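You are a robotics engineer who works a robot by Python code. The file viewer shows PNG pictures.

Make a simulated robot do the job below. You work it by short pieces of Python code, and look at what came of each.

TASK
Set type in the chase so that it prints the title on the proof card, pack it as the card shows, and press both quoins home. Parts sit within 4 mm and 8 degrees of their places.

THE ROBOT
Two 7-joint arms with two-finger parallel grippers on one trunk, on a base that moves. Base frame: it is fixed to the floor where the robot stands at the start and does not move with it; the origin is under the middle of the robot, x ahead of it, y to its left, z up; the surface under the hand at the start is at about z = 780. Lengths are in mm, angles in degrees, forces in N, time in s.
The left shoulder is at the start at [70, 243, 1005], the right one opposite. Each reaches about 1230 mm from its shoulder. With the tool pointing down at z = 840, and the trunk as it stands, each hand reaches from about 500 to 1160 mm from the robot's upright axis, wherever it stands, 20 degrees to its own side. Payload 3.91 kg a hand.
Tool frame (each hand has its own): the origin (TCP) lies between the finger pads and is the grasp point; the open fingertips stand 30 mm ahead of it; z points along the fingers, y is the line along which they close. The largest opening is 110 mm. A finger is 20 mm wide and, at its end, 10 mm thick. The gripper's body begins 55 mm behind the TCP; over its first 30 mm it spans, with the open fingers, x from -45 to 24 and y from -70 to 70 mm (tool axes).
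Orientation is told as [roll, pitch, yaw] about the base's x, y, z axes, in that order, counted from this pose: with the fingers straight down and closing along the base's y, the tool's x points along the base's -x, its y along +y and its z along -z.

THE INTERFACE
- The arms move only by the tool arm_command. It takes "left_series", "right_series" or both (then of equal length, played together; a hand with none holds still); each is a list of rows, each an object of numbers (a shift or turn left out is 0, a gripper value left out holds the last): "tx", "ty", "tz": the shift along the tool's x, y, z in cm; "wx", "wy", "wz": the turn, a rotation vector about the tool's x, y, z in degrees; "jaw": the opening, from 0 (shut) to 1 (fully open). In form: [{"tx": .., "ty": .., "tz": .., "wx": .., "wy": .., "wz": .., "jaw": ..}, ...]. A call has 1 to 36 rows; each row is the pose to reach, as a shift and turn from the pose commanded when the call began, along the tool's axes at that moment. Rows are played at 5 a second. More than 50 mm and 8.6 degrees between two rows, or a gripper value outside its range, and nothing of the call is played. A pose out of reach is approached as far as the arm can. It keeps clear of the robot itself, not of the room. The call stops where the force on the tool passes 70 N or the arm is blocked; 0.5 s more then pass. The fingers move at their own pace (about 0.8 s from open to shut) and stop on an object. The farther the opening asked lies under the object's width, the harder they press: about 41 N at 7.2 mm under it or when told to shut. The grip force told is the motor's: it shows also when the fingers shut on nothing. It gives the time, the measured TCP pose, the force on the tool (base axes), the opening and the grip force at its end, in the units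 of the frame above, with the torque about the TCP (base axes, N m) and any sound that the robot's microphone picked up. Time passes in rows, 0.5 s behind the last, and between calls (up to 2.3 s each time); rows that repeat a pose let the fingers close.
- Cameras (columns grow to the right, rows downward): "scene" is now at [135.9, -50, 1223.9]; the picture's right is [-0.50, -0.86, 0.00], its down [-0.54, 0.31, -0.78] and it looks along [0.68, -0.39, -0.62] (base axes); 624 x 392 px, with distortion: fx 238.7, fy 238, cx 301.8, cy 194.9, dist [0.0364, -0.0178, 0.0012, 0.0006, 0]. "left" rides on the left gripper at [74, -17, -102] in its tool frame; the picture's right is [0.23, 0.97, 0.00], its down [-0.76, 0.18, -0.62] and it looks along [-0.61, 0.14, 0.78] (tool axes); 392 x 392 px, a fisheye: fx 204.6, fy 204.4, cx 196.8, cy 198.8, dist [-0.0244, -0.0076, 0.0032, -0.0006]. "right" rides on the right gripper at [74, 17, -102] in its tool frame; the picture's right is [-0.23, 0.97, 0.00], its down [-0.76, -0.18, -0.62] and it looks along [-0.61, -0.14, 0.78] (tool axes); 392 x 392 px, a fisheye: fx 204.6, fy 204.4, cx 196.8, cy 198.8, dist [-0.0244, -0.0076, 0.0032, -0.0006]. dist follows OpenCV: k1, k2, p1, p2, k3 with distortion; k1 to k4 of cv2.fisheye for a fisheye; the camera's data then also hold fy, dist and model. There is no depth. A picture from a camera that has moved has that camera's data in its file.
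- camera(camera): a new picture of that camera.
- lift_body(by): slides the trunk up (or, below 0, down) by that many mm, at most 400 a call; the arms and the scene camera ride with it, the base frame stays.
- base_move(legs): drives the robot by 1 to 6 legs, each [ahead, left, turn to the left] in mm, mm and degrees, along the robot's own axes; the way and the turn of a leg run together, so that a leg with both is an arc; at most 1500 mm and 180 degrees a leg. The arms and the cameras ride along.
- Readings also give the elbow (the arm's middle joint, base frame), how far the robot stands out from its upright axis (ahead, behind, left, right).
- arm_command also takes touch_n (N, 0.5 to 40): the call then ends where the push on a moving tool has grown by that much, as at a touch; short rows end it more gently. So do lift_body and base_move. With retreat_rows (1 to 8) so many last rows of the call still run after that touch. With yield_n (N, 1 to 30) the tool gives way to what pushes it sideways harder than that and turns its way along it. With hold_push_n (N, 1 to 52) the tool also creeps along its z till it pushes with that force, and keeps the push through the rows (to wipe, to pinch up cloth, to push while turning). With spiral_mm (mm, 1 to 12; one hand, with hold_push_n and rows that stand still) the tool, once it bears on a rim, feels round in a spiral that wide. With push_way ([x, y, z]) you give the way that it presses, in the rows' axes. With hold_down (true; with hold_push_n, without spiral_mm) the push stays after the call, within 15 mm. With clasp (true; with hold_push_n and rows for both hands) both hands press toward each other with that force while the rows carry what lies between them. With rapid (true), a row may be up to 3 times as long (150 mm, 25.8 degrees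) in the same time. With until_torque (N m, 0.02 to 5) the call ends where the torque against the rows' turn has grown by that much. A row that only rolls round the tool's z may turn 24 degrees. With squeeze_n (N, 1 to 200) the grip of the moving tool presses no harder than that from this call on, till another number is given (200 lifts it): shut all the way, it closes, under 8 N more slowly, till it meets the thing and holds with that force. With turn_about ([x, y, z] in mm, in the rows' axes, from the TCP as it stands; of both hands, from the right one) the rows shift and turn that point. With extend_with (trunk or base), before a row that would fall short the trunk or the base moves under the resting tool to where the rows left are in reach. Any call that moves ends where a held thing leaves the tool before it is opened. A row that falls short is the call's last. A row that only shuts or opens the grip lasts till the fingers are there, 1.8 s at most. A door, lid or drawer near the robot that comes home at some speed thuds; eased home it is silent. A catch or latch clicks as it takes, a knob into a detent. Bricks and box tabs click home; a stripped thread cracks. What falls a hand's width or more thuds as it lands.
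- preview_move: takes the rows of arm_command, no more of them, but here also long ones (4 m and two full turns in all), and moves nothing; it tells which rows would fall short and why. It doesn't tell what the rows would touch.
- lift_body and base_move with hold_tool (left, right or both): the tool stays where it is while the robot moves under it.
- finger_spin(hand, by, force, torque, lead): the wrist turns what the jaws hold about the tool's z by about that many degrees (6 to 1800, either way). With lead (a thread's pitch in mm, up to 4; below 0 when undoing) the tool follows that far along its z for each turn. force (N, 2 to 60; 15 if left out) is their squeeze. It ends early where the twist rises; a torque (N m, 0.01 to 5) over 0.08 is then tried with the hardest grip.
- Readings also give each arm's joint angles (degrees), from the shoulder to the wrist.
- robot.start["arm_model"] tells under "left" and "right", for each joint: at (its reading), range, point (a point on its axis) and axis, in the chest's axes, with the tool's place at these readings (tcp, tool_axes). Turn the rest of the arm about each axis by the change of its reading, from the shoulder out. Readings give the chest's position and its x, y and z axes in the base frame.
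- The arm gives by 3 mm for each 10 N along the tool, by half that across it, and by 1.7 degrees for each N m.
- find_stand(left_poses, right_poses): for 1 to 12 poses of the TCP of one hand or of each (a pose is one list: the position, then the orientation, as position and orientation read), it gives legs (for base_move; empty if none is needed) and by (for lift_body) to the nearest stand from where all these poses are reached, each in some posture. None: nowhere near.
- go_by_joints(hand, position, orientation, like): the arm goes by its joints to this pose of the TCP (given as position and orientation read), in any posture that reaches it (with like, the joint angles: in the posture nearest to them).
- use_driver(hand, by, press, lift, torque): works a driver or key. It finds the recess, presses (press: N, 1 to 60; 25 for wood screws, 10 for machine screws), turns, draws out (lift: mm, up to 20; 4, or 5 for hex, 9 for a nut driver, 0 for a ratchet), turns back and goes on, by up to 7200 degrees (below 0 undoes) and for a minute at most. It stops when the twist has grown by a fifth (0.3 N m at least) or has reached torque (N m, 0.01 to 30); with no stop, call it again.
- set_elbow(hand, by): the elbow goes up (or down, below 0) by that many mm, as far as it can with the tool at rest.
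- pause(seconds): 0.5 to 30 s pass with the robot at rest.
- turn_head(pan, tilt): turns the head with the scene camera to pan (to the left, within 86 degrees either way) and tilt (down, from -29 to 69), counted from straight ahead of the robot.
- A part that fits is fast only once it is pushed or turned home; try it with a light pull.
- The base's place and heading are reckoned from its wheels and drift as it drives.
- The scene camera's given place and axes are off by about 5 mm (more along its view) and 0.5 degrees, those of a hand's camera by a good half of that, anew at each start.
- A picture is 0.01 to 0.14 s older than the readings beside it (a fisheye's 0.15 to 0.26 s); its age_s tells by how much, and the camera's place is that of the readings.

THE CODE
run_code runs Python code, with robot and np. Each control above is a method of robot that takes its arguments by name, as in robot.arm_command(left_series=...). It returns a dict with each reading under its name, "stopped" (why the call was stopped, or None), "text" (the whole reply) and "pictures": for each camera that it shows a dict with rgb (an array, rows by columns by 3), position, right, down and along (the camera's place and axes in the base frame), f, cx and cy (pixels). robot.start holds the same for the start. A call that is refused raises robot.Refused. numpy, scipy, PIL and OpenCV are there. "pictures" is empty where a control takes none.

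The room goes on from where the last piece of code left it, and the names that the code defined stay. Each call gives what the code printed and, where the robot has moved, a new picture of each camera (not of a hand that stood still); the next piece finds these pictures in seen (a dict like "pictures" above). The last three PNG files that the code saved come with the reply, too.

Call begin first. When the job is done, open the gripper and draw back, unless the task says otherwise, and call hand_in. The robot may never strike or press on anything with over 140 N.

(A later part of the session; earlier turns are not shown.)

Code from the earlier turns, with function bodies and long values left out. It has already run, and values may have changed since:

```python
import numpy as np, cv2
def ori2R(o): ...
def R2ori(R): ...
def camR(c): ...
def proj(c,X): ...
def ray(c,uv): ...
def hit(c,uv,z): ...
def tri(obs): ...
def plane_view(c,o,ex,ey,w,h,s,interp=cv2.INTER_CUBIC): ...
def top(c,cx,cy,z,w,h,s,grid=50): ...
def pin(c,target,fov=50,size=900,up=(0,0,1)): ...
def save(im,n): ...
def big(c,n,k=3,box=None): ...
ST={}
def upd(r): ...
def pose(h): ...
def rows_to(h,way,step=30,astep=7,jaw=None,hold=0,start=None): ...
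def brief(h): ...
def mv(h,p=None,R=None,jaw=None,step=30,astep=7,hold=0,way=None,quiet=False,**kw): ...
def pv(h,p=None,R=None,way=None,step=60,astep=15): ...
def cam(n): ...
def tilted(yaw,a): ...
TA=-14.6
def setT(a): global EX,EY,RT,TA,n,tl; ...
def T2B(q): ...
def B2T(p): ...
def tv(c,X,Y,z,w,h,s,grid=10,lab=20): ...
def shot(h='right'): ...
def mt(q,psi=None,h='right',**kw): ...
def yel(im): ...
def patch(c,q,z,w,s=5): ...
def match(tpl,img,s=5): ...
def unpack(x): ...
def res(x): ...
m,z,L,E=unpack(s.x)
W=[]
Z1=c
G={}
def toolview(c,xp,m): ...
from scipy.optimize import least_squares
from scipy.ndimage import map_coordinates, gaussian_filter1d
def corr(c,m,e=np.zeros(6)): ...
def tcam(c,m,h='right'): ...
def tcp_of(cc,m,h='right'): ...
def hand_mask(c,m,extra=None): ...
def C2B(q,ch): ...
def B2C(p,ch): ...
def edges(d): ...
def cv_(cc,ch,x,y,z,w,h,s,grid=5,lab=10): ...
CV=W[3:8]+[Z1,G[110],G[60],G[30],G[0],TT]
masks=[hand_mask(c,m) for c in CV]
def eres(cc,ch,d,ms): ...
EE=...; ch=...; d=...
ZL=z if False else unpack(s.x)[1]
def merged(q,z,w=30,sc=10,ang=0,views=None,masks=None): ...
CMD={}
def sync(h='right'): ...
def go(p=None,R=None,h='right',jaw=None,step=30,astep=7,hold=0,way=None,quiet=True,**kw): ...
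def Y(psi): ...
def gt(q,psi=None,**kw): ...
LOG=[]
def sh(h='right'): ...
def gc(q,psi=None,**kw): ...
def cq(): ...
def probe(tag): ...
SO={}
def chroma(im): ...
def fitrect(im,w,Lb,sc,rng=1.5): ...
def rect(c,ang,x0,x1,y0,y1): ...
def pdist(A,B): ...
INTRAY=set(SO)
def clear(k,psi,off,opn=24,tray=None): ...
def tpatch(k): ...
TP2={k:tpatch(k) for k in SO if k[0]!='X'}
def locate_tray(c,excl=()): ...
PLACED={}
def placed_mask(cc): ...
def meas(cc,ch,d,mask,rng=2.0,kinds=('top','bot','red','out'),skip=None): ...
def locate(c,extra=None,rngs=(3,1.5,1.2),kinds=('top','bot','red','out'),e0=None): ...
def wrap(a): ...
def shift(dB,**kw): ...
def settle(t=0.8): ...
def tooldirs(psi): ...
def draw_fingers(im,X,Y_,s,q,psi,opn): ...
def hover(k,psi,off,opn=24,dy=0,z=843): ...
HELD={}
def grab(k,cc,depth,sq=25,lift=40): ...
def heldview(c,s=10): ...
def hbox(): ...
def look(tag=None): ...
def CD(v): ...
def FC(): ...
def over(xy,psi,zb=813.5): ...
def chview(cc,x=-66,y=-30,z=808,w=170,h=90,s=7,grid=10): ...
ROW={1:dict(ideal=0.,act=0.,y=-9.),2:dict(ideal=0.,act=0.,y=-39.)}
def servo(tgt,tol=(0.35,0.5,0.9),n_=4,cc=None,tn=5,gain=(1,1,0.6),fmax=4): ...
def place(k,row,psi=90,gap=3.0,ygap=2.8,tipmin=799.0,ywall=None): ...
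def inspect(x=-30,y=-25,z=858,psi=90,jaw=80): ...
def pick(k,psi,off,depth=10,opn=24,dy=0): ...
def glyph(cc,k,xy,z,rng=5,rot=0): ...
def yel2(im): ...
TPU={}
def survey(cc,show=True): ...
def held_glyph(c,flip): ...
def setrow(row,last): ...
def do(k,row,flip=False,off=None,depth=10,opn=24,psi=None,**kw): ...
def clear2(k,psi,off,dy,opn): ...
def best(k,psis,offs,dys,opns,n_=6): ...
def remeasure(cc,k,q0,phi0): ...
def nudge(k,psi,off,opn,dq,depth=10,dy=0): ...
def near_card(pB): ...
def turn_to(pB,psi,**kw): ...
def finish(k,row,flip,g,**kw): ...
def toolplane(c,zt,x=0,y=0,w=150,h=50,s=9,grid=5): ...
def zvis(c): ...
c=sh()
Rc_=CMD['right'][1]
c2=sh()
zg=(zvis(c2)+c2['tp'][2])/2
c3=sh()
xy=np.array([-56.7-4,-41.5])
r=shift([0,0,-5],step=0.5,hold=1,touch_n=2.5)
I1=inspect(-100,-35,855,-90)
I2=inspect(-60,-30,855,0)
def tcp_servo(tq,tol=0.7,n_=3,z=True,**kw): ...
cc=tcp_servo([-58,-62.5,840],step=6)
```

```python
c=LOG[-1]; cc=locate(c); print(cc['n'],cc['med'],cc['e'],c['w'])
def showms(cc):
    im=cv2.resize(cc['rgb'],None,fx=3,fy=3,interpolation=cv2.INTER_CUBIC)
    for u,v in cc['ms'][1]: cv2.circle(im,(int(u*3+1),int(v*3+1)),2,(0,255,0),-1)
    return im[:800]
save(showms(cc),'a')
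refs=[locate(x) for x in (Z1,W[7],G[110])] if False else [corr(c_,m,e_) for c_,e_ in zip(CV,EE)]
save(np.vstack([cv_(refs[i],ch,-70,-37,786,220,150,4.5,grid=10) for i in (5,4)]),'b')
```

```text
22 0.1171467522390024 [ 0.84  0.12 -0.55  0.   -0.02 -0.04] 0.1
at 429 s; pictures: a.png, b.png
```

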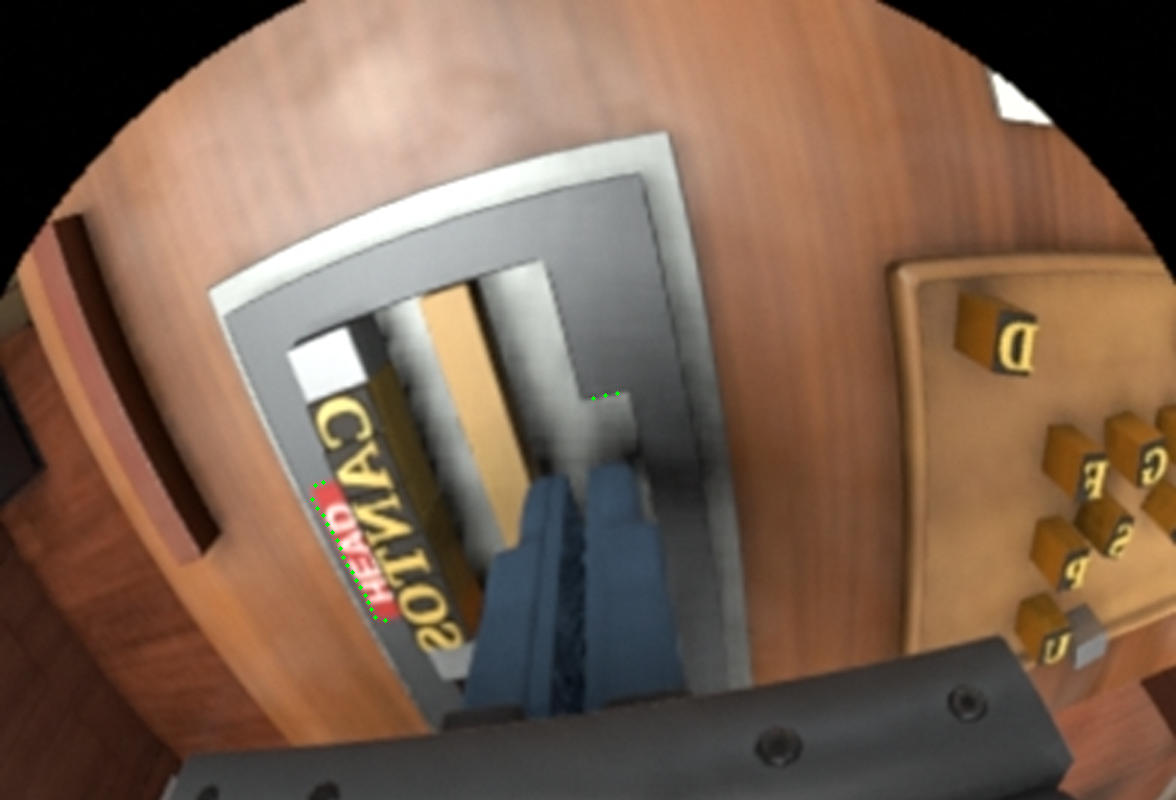

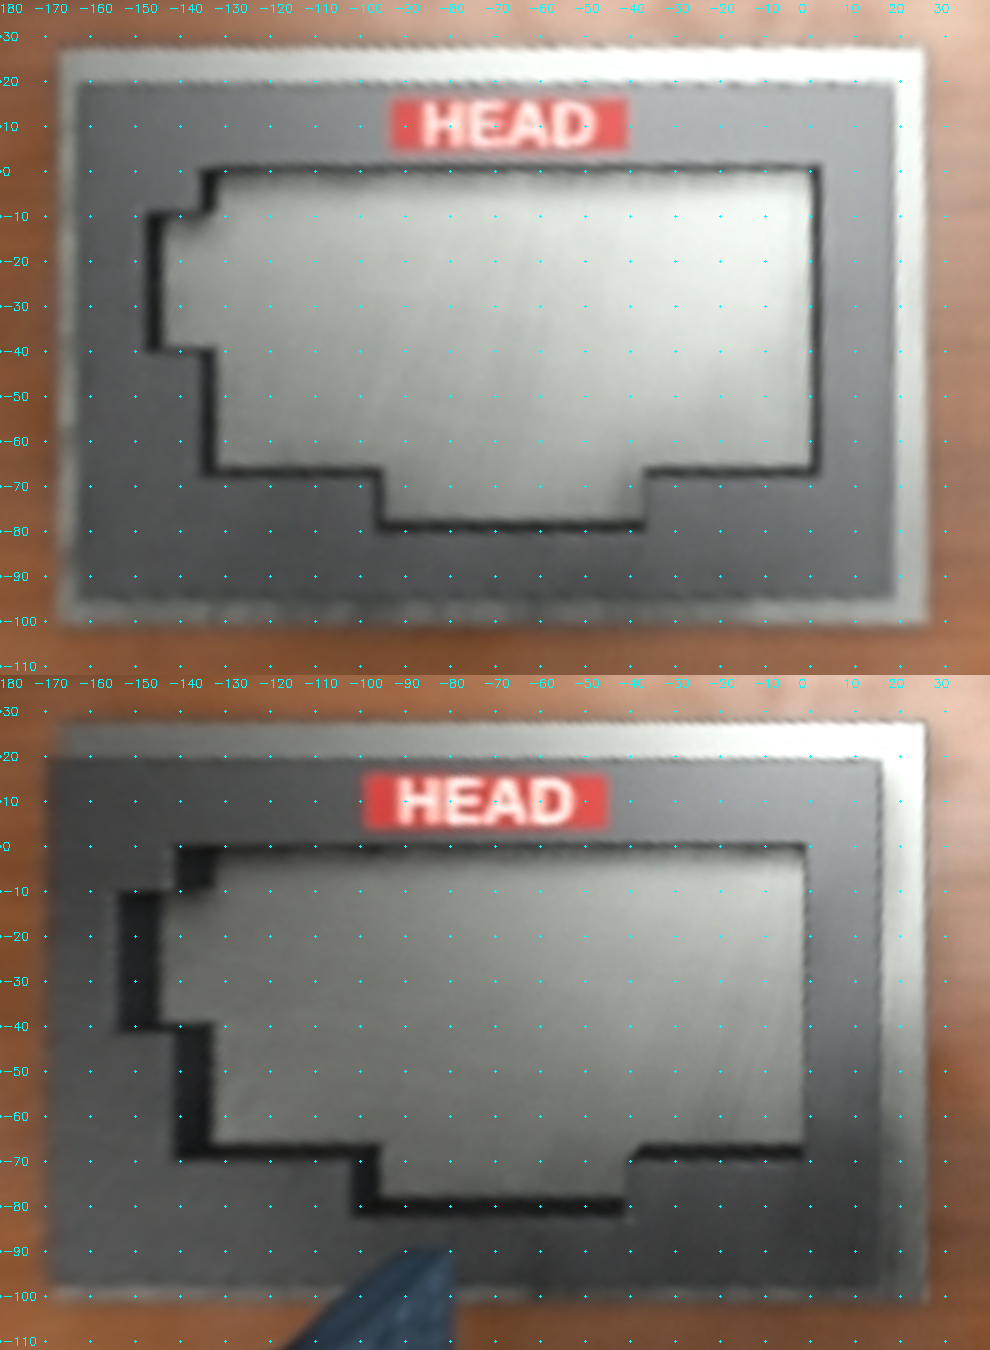

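```python
h12=r'''
PL=np.array([-167,26.3,27.3,-101,786.])
_edges=edges if '_edges' not in globals() else _edges
def edges(d):
    xl,xr,yt,yb,z=PL
    return _edges(d)+[(0,xl,yb,yt,z,'plate',-1),(0,xr,yb,yt,z,'plate',1),(1,yt,xl,xr,z,'plate',1),(1,yb,xl,xr,z,'plate',-1)]
def meas(cc,ch,d,mask,rng=2.0,kinds=('top','bot','red','out','plate'),skip=None):
    rgb=cc['rgb'].astype(float); g=rgb.mean(2); red=rgb[...,0]; blue=rgb[...,2]*0.6+rgb[...,1]*0.4
    cp=B2C(cc['position'],ch); out=[]; ts=np.arange(-rng-1,rng+1.01,0.125)
    for ei,(a,v,lo,hi,z,kind,s) in enumerate(edges(d)):
        if kind not in kinds: continue
        wallw=(cp[a]-v)*s*(d[12]-d[13])/(cp[2]-d[13]); sg=-1 if kind in('top','red','plate') else 1
        if kind=='bot' and wallw<2.0: continue
        if kind=='plate' and wallw<-5: continue
        if kind in('top','out'):
            if wallw>=2: sg=-1
            elif -5.5<wallw<-0.2: sg=1
            else: continue
        mg=2 if kind!='bot' else 7
        for t in np.arange(lo+mg,hi-mg+0.1,3 if kind not in('out','plate') else 5):
            q=np.zeros((len(ts),3)); q[:,a]=v+ts*s; q[:,1-a]=t; q[:,2]=z
            uv=proj(cc,C2B(q,ch))
            if uv.min()<2 or uv.max()>389 or mask[uv[:,1].round().astype(int),uv[:,0].round().astype(int)].any(): continue
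            pr=map_coordinates(red if kind=='red' else blue if kind=='plate' else g,[uv[:,1],uv[:,0]],order=1)
            gr=gaussian_filter1d(pr,3,order=1,mode='nearest')*sg
            i=8+np.argmax(gr[8:-8])
            if i<=8 or i>=len(ts)-9 or gr[i]<0.8: continue
            f=i+0.5*(gr[i-1]-gr[i+1])/(gr[i-1]-2*gr[i]+gr[i+1])
            out.append((ei,np.array([np.interp(f,np.arange(len(ts)),uv[:,k]) for k in(0,1)])))
    return (np.array([o[0] for o in out],int),np.array([o[1] for o in out]).reshape(-1,2))
FIXED=[]
def locate(c,extra=None,rngs=(3,1.5,1.2),kinds=('top','bot','red','out','plate'),e0=None):
    hm=hand_mask(c,m,extra); k=hm|placed_mask(corr(c,m)); e=np.zeros(6) if e0 is None else e0.copy()
    for it,rng in enumerate(rngs):
        c1=corr(c,m,e); ms=meas(c1,ch,d,k,rng,kinds)
        if it<2:
            Xs=[];uv=[]
            for nm in FIXED:
                x,y=PLACED[nm][:2]; u=proj(c1,C2B([[x+a,y+b,810] for a in(-6,0,6) for b in(-7,0,7)],ch))
                if u.min()<2 or u.max()>389 or hm[u[:,1].round().astype(int),u[:,0].round().astype(int)].any(): continue
                q,sc=glyph(c1,nm,(x,y),810,4)
                if sc>0.85: Xs.append(C2B([x,y,810],ch)); uv.append(proj(c1,C2B([*q,810],ch)))
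            Xs=np.array(Xs).reshape(-1,3);uv=np.array(uv).reshape(-1,2)
        f=lambda x: np.r_[eres(corr(c,m,x),ch,d,ms)/0.4,((proj(corr(c,m,x),Xs)-uv)/0.3).ravel(),x[:3]/1.2,x[3:]/np.array([.12,.12,.25])]
        s_=least_squares(f,e,loss='soft_l1'); e=s_.x
    cc=corr(c,m,e); p_,R_=tcp_of(cc,m); nn=len(ms[0])+2*len(Xs)
    cc['q']=B2C(p_,ch); cc['pB']=p_; cc['RB']=R_; cc['e']=e; cc['n']=nn+4*len(Xs); cc['med']=float(np.median(abs(s_.fun[:nn]))*0.4) if nn else 9
    cc['sd']=np.sqrt(np.diag(np.linalg.inv(s_.jac.T@s_.jac)))[:3]
    o_=R2ori(R_); cc['psi']=(o_[2]-TA-ch[2]+180)%360-180; cc['rp']=o_[:2]; cc['ms']=ms
    return cc
'''
open('h12.py','w').write(h12); exec(h12)
sel=[(r_,k_) for r_,k_ in zip(refs,masks)]
pm=[meas(r_,ch,d,k_,1.5,('plate',)) for r_,k_ in sel]
def fpl(x):
    PL[:]=x; return np.concatenate([eres(r_,ch,d,ms) for (r_,k_),ms in zip(sel,pm)])/0.3
PL[:]=least_squares(fpl,PL.copy(),loss='soft_l1').x; print(PL,np.median(abs(fpl(PL.copy())))*0.3)
FIXED[:]=['C','A1','N','T','O','S1']
for c_ in (LOG[-1],LOG[-2],LOG[-3],LOG[-4]):
    cc=locate(c_); print(cc['q'],cc['n'],round(cc['med'],2),cc['e'],cc['sd'])
settle(); cc=look('now'); save(showms(cc),'a')
```

```text
[-167.     25.57   27.39 -100.64  786.69] 0.13786454631252035
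[-59.24 -61.65 838.6 ] 170 0.17 [ 0.42 -0.06 -0.63  0.61 -0.1   0.03] [0.14 0.21 0.2 ]
[-56.92 -62.15 857.33] 144 0.18 [-0.13 -0.06 -0.84 -0.13  0.01  0.21] [0.15 0.18 0.19]
[-60.57 -30.49 854.72] 204 0.12 [-0.01 -0.38  0.33 -0.01 -0.13 -0.29] [0.14 0.13 0.13]
[-100.51  -34.74  854.4 ] 236 0.16 [-0.11  1.62 -0.6   0.05  0.09  0.01] [0.17 0.13 0.12]
  now tcp [-59.44 -61.4  838.55] piece None psi -90.2 n 167 med 0.16 sd [0.11 0.2  0.2 ] e [ 0.62 -0.27 -0.59] F [ 0.27 -0.23  0.3 ]
at 430 s; pictures: scene, a.png
```

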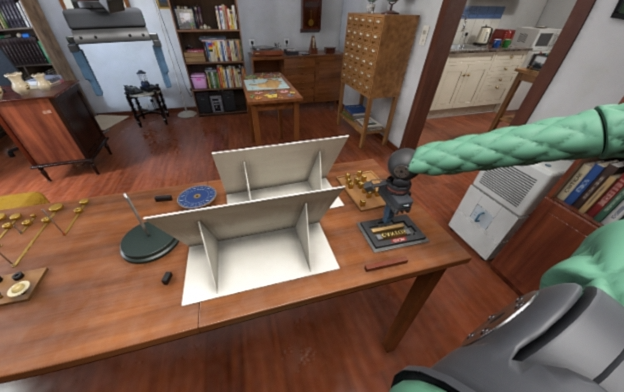

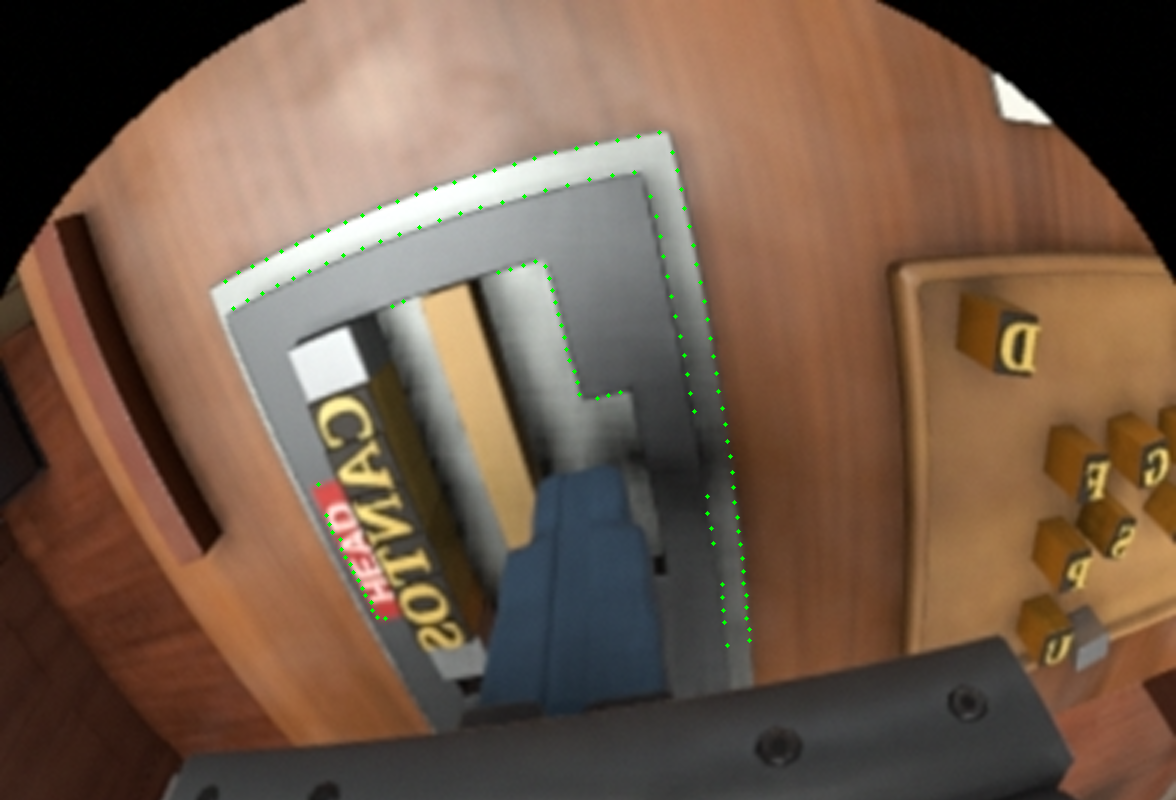

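```python
cc=tcp_servo([-58,-62.5,822.5],step=3,tn=3,n_=1); print(cc['q'])
r=shift(CD([0,17,0]),step=1.5,hold=1,touch_n=5); PLACED['reglet']=(-57.3,-28,114,16,802.5); cc=look('pushed')
r=shift(CD([0,-40-cc['q'][1]+1.5,0]),step=0.5,hold=2,touch_n=4); PLACED['reglet']=(-57.3,-24.3,114,12,802.5); cc=look('pushed')
shift(CD([0,-4,0]),step=2); shift([0,0,30],step=6)
cc=inspect(-100,-25,855,-90); survey(cc); save(chview(cc,-66,-30,802.4,160,84,9,10),'a')
```

```text
[-58.82 -62.5  822.42]
  pushed tcp [-58.19 -47.68 823.17] piece None psi -90.2 n 124 med 0.15 sd [0.1  0.15 0.17] e [ 1.88  0.47 -1.4 ] F [-0.17  0.58  0.8 ]
t=438.9 right p=[472.0, -577.4, 823.5] o=[0.1, 0.1, -106.2] F=[0.0, -0.3, 0.8] M=[0.01, 0.01, -0.02] w=0.1 gf=4.7 el=[82.9, -770.0, 1281.3] j=[7.1, 105.1, -35.4, 126.9, 85.1, -58.4, 138.9] stop=stopped in row 20 (right hand): the force on the tool changed by as much as was asked; the commanded pose now lies on the row's line, as far along as the tool got
   >> right joints allow a turn about the tool's z of: [30.0, -310.0] | stopped in row 20 (right hand): the force on the tool changed by as much as was asked; the commanded pose now lies on the row's line, as far along as the tool got
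  pushed tcp [-58.04 -39.07 822.16] piece None psi -90.2 n 147 med 0.15 sd [0.17 0.1  0.12] e [-0.79  1.26 -1.14] F [-0.29 -0.08  0.8 ]
C(-21.6,-9.1) A1(-35.6,-9.2) N(-50.5,-9.2) T(-65.2,-9.2) O(-79.4,-9.3) S1(-92.6,-9.1)
at 443 s; pictures: scene, right, a.png
```

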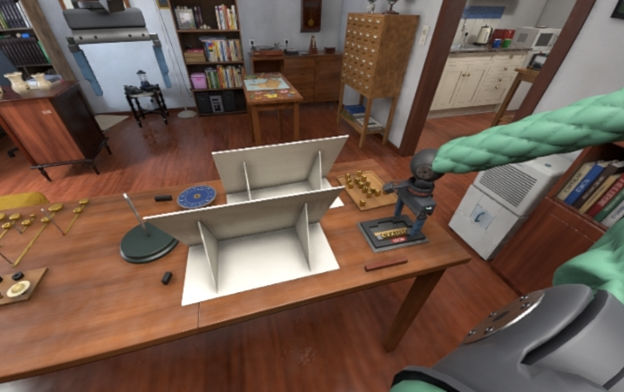

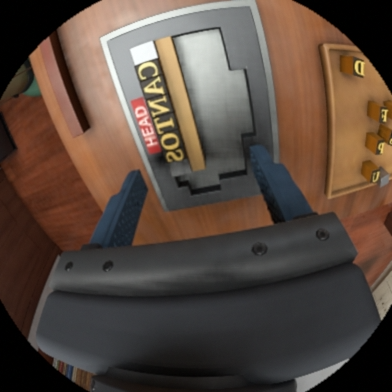

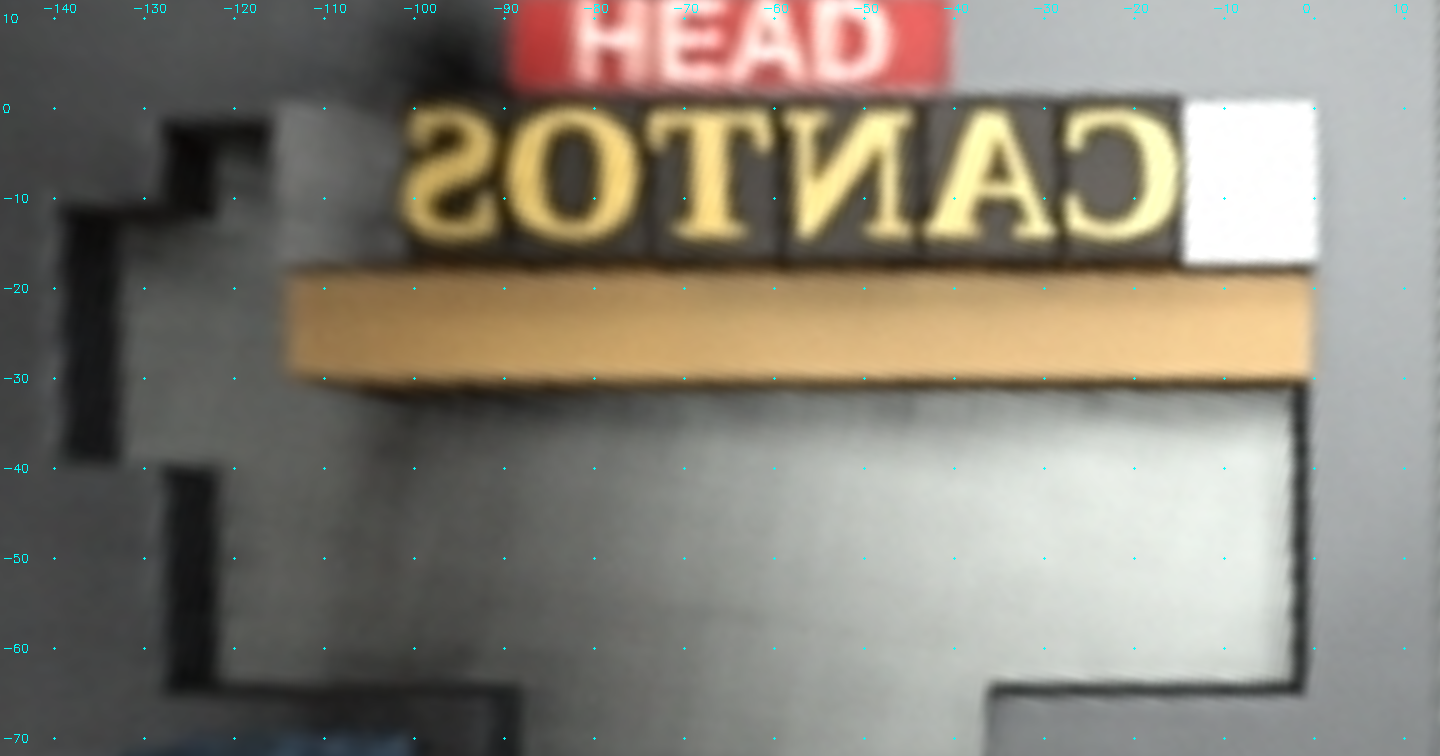

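```python
src=open('h11c.py').read().replace("go(jaw=23,hold=4); x=","go(jaw=23 if row==1 else 21,hold=4); x=")
open('h11d.py','w').write(src); exec(src)
ROW[2]['y']=-39.6
cc=do('D',2,depth=7.5,tipmin=804.2)
```

```text
D clearance (np.float64(31.7), 'F')
D hover err [-0.13 -0.02  1.  ] psi -5.2 n 0 9 e [0. 0. 0.] w 24.7
hover unsure
at 451 s; pictures: scene, right, h.png
```

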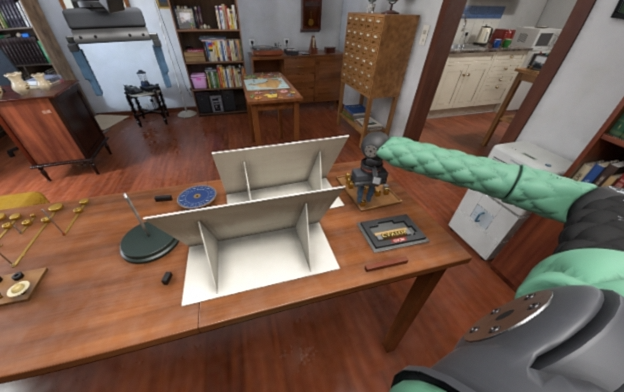

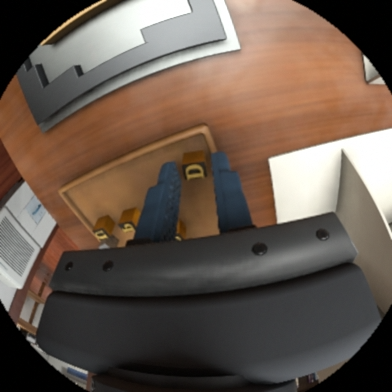

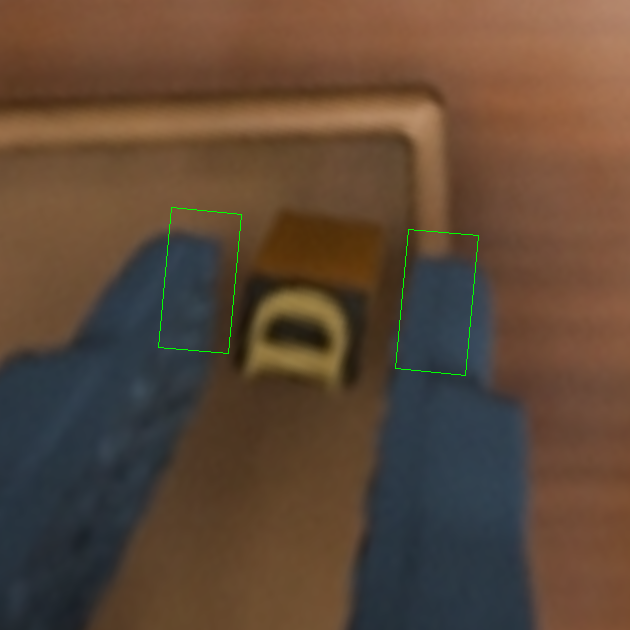

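```python
h13=r'''
TARGET=[None]
def locate_tray(c,excl=()):
    k_=hand_mask(c,m); e=np.zeros(6)
    for it in range(2):
        cc=corr(c,m,e); Xs=[];uv=[]
        for k in INTRAY:
            if k not in TP2 or (k in excl and c['w']<20): continue
            q=SO[k]['q']; r_=2 if k==TARGET[0] else 5.5
            u=proj(cc,T2B([[q[0]+a,q[1]+b,ZL] for a in(-r_,0,r_) for b in(-r_,0,r_)]))
            if u.min()<2 or u.max()>389 or (k!=TARGET[0] and k_[u[:,1].round().astype(int),u[:,0].round().astype(int)].any()): continue
            dd,sc=match(TP2[k],yel(patch(cc,q,ZL,29 if it==0 else 22)))
            if sc<0.75:
                a=np.radians(SO[k]['phi']); ey=-(EX*np.cos(a)+EY*np.sin(a)); ex=EX*np.sin(a)-EY*np.cos(a); rg=12 if it==0 else 6
                dd,sc=match(TPU[k],yel2(plane_view(cc,T2B([*q,ZL]),ex,ey,TPU[k].shape[1]/5+rg,16+rg,5)))
                if dd is not None: dd=dd[0]*np.array([np.sin(a),-np.cos(a)])+dd[1]*np.array([np.cos(a),np.sin(a)]); sc-=0.05
            if sc>0.75: Xs.append(T2B([*q,ZL])); uv.append(proj(cc,T2B([*(q+dd),ZL])))
        Xs=np.array(Xs).reshape(-1,3);uv=np.array(uv).reshape(-1,2)
        f=lambda x: np.r_[((proj(corr(c,m,x),Xs)-uv)/0.25).ravel(),x[:3]/np.array([1.5,1.5,1.0]),x[3:]/np.array([.12,.12,.25])]
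        s_=least_squares(f,e,loss='soft_l1'); e=s_.x
    cc=corr(c,m,e); p_,R_=tcp_of(cc,m); nn=len(Xs)
    cc['q']=B2T(p_); cc['pB']=p_; cc['RB']=R_; cc['e']=e; cc['n']=nn; cc['med']=float(np.median(abs(s_.fun[:2*nn]))*0.25) if nn else 9
    o_=R2ori(R_); cc['psi']=(o_[2]-TA+180)%360-180; cc['rp']=o_[:2]
    return cc
_hover=hover if '_hover' not in globals() else _hover
def hover(k,*a,**kw):
    TARGET[0]=k; return _hover(k,*a,**kw)
'''
open('h13.py','w').write(h13); exec(h13)
TARGET[0]='D'; cc=locate_tray(LOG[-1]); print(cc['n'],cc['e'],cc['med'])
cc=do('D',2,depth=7.5,tipmin=804.2)
```

```text
1 [-1.85  2.96 -0.51  0.01  0.01  0.  ] 0.027046305299393225
D clearance (np.float64(31.7), 'F')
D hover err [ 0.35 -0.13  1.99] psi -5.0 n 2 0.04 e [-1.89  1.78 -0.86] w 24.7
grab D x -1.83 y 1.02 top 22.51 n 0 w 17.3 gf 23.9 F [0.2, 0.5, -0.3]
  lifted w 17.3 gf 24.4 F [0.0, 0.6, -1.0]
held glyph not found
  over [-10.81 -43.34 813.01] psi 90.2 e [ 2.37  0.34 -0.72]
  down tcp [-13.02 -44.58 837.76] piece [-11.2  -44.57 791.26] psi 90.2 n 234 med 0.10 sd [0.15 0.11 0.14] e [ 0.58 -0.75 -1.1 ] F [ 0.49 -0.27 -0.3 ]
t=471.6 right p=[484.1, -531.6, 837.7] o=[-0.2, 0.1, 74.1] F=[0.4, -0.4, -1.2] M=[-0.02, 0.03, 0.01] w=17.3 gf=24.1 el=[99.1, -777.1, 1244.1] j=[4.2, 100.6, -27.1, 129.5, 82.8, -65.6, -35.9] stop=stopped in row 4 (right hand): the force on the tool changed by as much as was asked; the commanded pose now lies on the row's line, as far along as the tool got
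   >> right joints allow a turn about the tool's z of: [200.0, -130.0] | stopped in row 4 (right hand): the force on the tool changed by as much as was asked; the commanded pose now lies on the row's line, as far along as the tool got
  (touch) [ -9.83 -40.22 789.28] [-0.27 -0.49 -1.2 ]
t=474.0 right p=[484.8, -531.5, 836.1] o=[-0.3, 0.6, 74.0] F=[1.0, -2.3, -0.9] M=[-0.1, 0.03, -0.01] w=17.3 gf=24.0 el=[98.9, -774.9, 1240.4] j=[4.0, 100.4, -26.9, 129.6, 82.3, -66.0, -35.3] stop=stopped in row 2 (right hand): the force on the tool changed by as much as was asked; the commanded pose now lies on the row's line, as far along as the tool got
   >> right joints allow a turn about the tool's z of: [200.0, -130.0] | stopped in row 2 (right hand): the force on the tool changed by as much as was asked; the commanded pose now lies on the row's line, as far along as the tool got
  (touch) [ -9.46 -39.88 788.51] [-1.94 -1.6  -0.9 ]
t=475.4 right p=[484.7, -531.5, 836.2] o=[-0.4, 0.6, 73.9] F=[0.6, -2.9, 0.3] M=[-0.08, -0.03, -0.01] w=17.3 gf=23.2 el=[98.9, -774.9, 1240.4] j=[4.0, 100.5, -27.0, 129.7, 82.3, -65.9, -35.2] stop=stopped in row 4 (right hand): the force on the tool changed by as much as was asked; the commanded pose now lies on the row's line, as far along as the tool got
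   >> right joints allow a turn about the tool's z of: [200.0, -130.0] | stopped in row 4 (right hand): the force on the tool changed by as much as was asked; the commanded pose now lies on the row's line, as far along as the tool got
  (touch) [ -9.48 -39.32 788.64] [-2.62 -1.38  0.3 ]
t=476.9 right p=[484.6, -531.4, 836.0] o=[-0.4, 0.6, 74.1] F=[1.2, -2.4, -1.7] M=[-0.12, -0.06, -0.02] w=17.3 gf=24.3 el=[99.1, -777.7, 1241.4] j=[4.0, 100.6, -27.1, 129.8, 82.1, -65.7, -35.3] stop=stopped in row 5 (right hand): the force on the tool changed by as much as was asked; the commanded pose now lies on the row's line, as far along as the tool got
   >> right joints allow a turn about the tool's z of: [200.0, -130.0] | stopped in row 5 (right hand): the force on the tool changed by as much as was asked; the commanded pose now lies on the row's line, as far along as the tool got
  (touch) [ -9.48 -39.16 788.5 ] [-1.98 -1.82 -1.7 ]
  set [ -9.48 -39.16 788.5 ] goal -7.5 oh 0.0 F [-1.98 -1.82 -1.7 ] w 17.3
C(-21.7,-9.1) A1(-35.6,-9.2) N(-50.5,-9.2) T(-65.2,-9.1) O(-79.5,-9.2) S1(-92.6,-9.0) D(-8.0,-39.8)
at 482 s; pictures: scene, right, h.png, a.png
```

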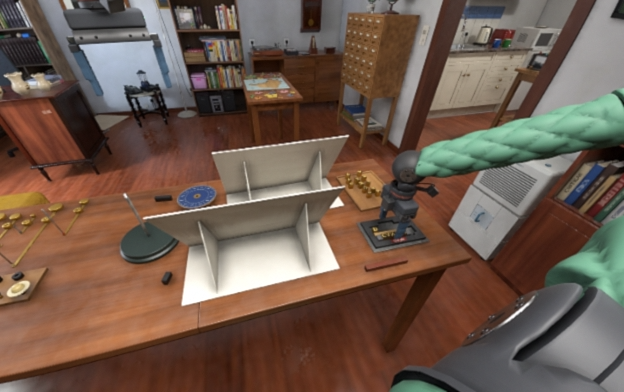

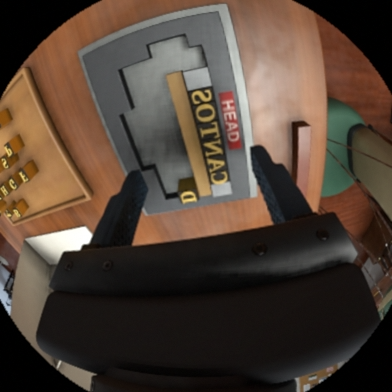

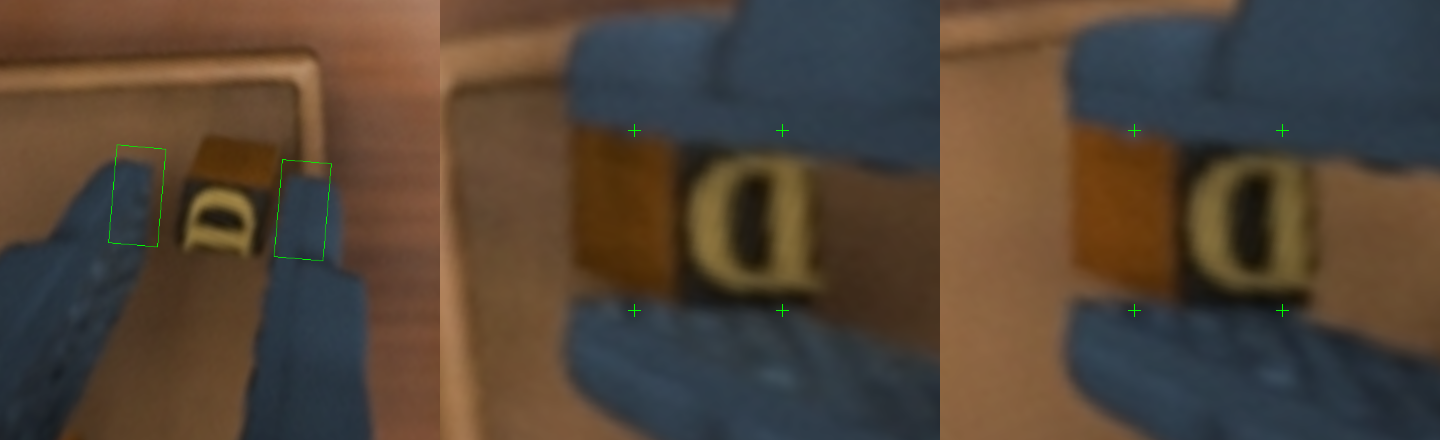

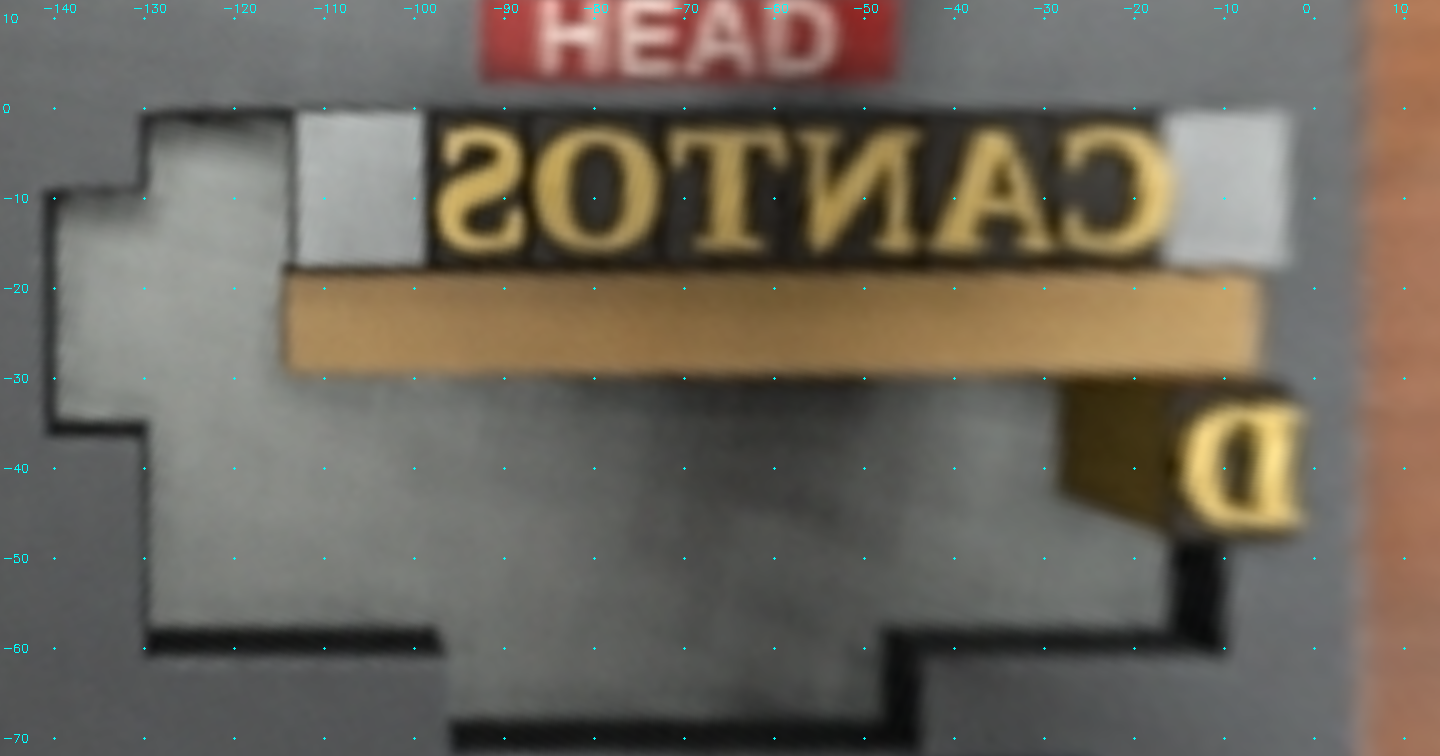

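```python
def held_glyph(c,flip):
    k=HELD['k']; t=tcam(c,m); s_=-1 if flip else 1
    T_=TPU[k][10:-10]
    im=plane_view(t,[HELD['x'],0,HELD['top']],[-s_,0,0],[0,-s_,0],T_.shape[1]/5+9,12+4,5)
    dd,sc=match(T_,yel2(im))
    assert dd is not None and sc>0.6,'held glyph not found'
    print('held glyph dx %.2f y %.2f score %.2f'%(-s_*dd[0],s_*dd[1],sc)); HELD['x']+=-s_*dd[0]
cc=do('A3',2,flip=True,depth=7.5,tipmin=804.2)
```

```text
A3 clearance (np.float64(20.1), 'R1')
A3 hover err [-0.91 -0.37 -0.82] psi 23.8 n 9 0.03 e [ 0.71  0.29 -0.47] w 23.9
grab A3 x 4.10 y 0.08 top 22.11 n 7 w 17.0 gf 23.9 F [-1.0, -0.3, -0.2]
  lifted w 17.0 gf 23.1 F [-0.2, 0.6, 1.4]
held glyph dx -0.06 y -0.21 score 0.87
  over [-26.21 -43.39 811.63] psi -90.1 e [-0.4  -0.39 -0.49]
  down tcp [-30.22 -43.68 838.95] piece [-26.18 -43.7  792.84] psi -90.2 n 106 med 0.13 sd [0.15 0.15 0.19] e [ 0.34  1.12 -1.14] F [ 0.47 -0.91  0.  ]
  set [-22.11 -39.27 788.03] goal -22.4 oh 0.0 F [-4.89  0.37 -0.8 ] w 17.0
C(-21.7,-9.3) A1(-35.7,-9.4) N(-50.6,-9.0) T(-65.3,-9.0) O(-79.5,-9.1) S1(-92.6,-8.9) D(-7.3,-39.8) A3(-22.9,-39.9)
at 511 s; pictures: scene, right, h.png, a.png
```

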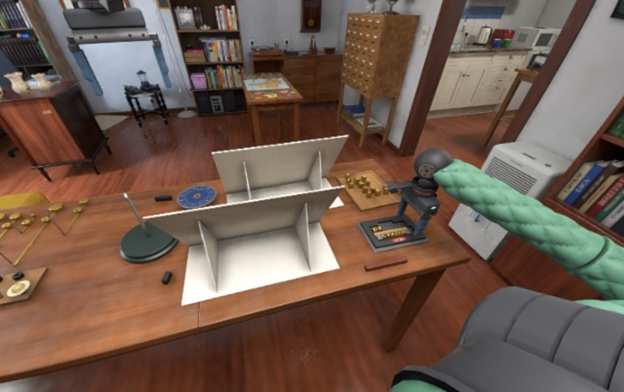

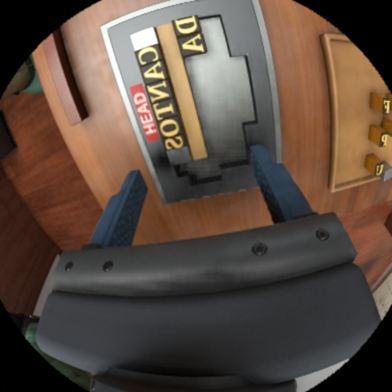

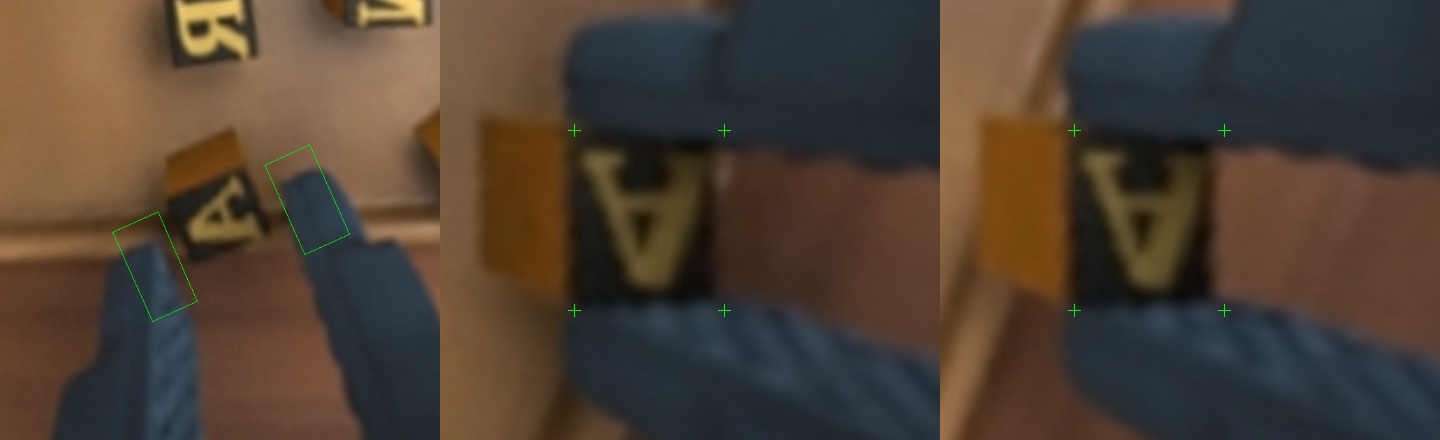

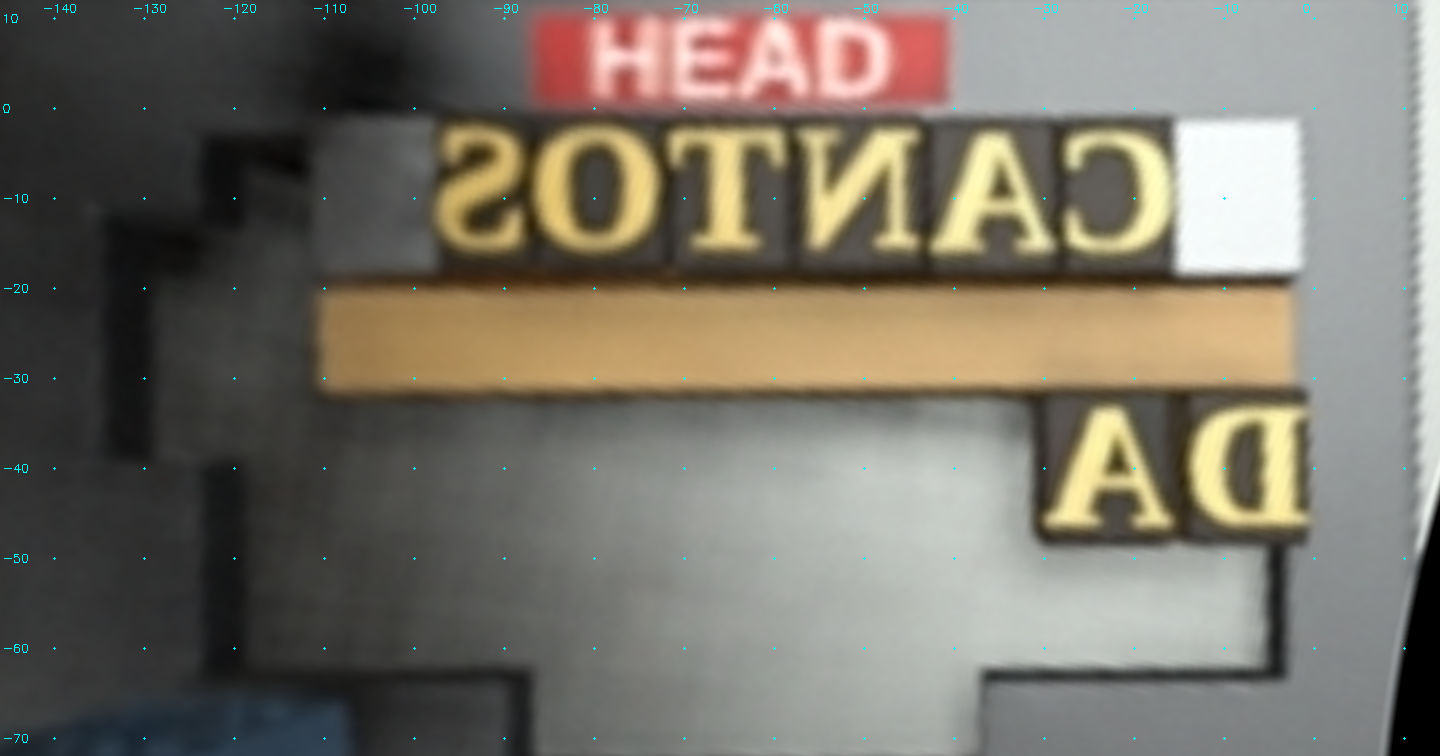

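```python
print(ST['right_elbow'],ST['right_joint angles'],ST['chest position'])
SO['X2']['phi']=103.6
print([clear2('X2',103.6,o_,0,24) for o_ in(3,4,5)])
cc=do('X2',2,off=4.3,depth=6,tipmin=804.2)
print(ST['right_elbow'])
```

```text
[-43.6, -730.8, 950.9] [-35.9, 61.8, 39.0, 126.6, 71.5, -102.4, 123.2] [7.3, -3.9, 1155.4]
[[(2.7, 'U'), (3.0, 'X2'), (3.0, 'X2')], [(3.0, 'X2'), (3.0, 'X2'), (3.7, 'U')], [(3.0, 'X2'), (3.0, 'X2'), (4.7, 'U')]]
X2 clearance (np.float64(4.0), 'U')
X2 hover err [-0.45 -0.34 -0.02] psi 103.8 n 1 0.02 e [-0.37 -0.64 -0.37] w 23.8
hover unsure
[163.0, -775.6, 1201.4]
at 520 s; pictures: scene, right, h.png
```

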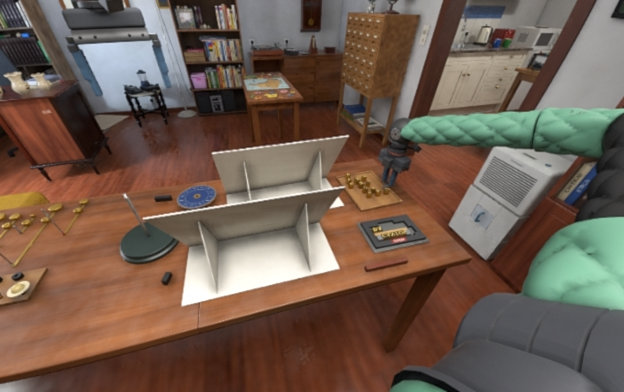

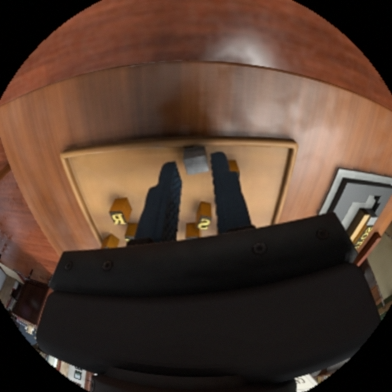

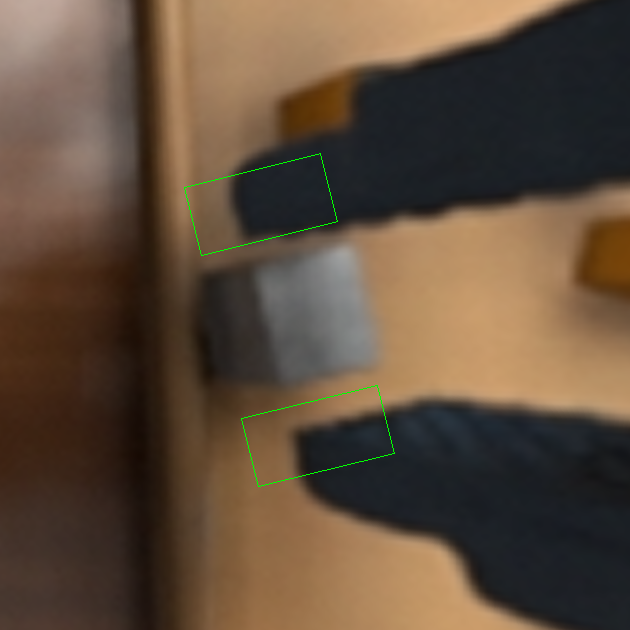

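```python
cc=locate_tray(sh()); cc['tq']=SO['X2']['q']+4.3*tooldirs(103.6)[0]
g=grab('X2',cc,6.3); save(np.hstack([heldview(g[0]),heldview(g[1])]),'h')
```

```text
grab X2 x -6.04 y -1.97 top 23.56 n 0 w 17.2 gf 22.0 F [-0.8, 0.1, 1.3]
  lifted w 17.2 gf 21.2 F [-0.2, 0.2, 0.1]
at 525 s; pictures: scene, right, h.png
```

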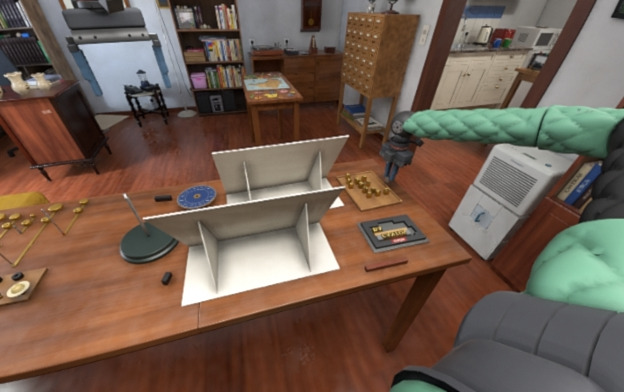

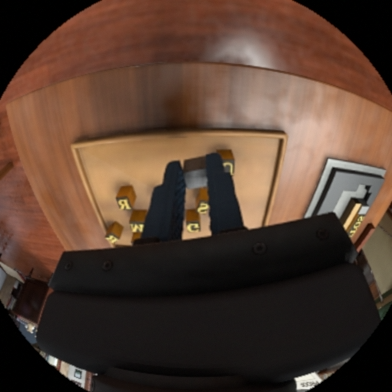

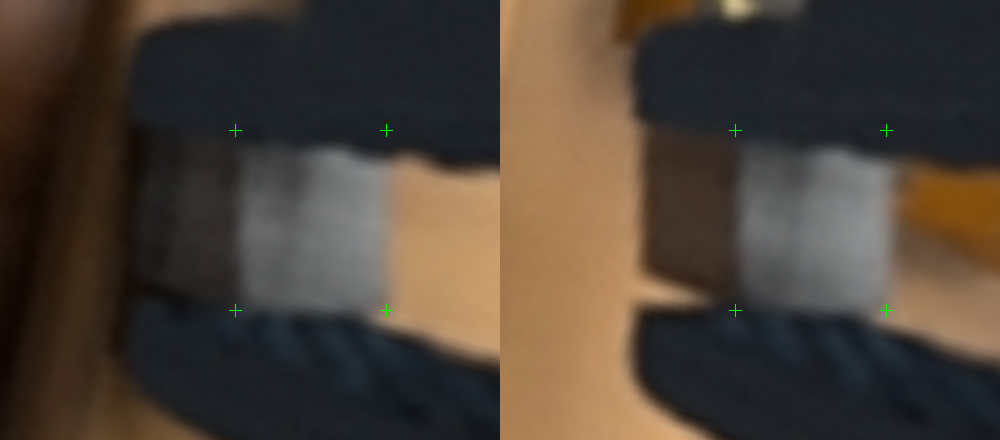

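```python
HELD['x']=-6.3; ROW[2]['ideal']=-30.2
cc=finish('X2',2,False,g,tipmin=804.0)
```

```text
over [-40.92 -44.08 813.56] psi 90.0 e [ 1.82 -0.46 -0.56]
  down tcp [-46.61 -43.27 838.7 ] piece [-40.31 -43.27 795.14] psi 90.0 n 250 med 0.12 sd [0.11 0.11 0.12] e [ 1.77  0.77 -1.39] F [ 0.04  0.95 -1.1 ]
  set [-36.91 -39.49 790.2 ] goal -37.85 oh 0.0 F [-0.21 -0.37 -1.5 ] w 17.2
C(-21.6,-9.1) A1(-35.6,-8.9) N(-50.6,-8.9) T(-65.4,-9.1) O(-79.6,-9.2) S1(-92.8,-8.9) D(-7.3,-40.0) A3(-22.9,-40.0)
at 540 s; pictures: scene, right, a.png
```

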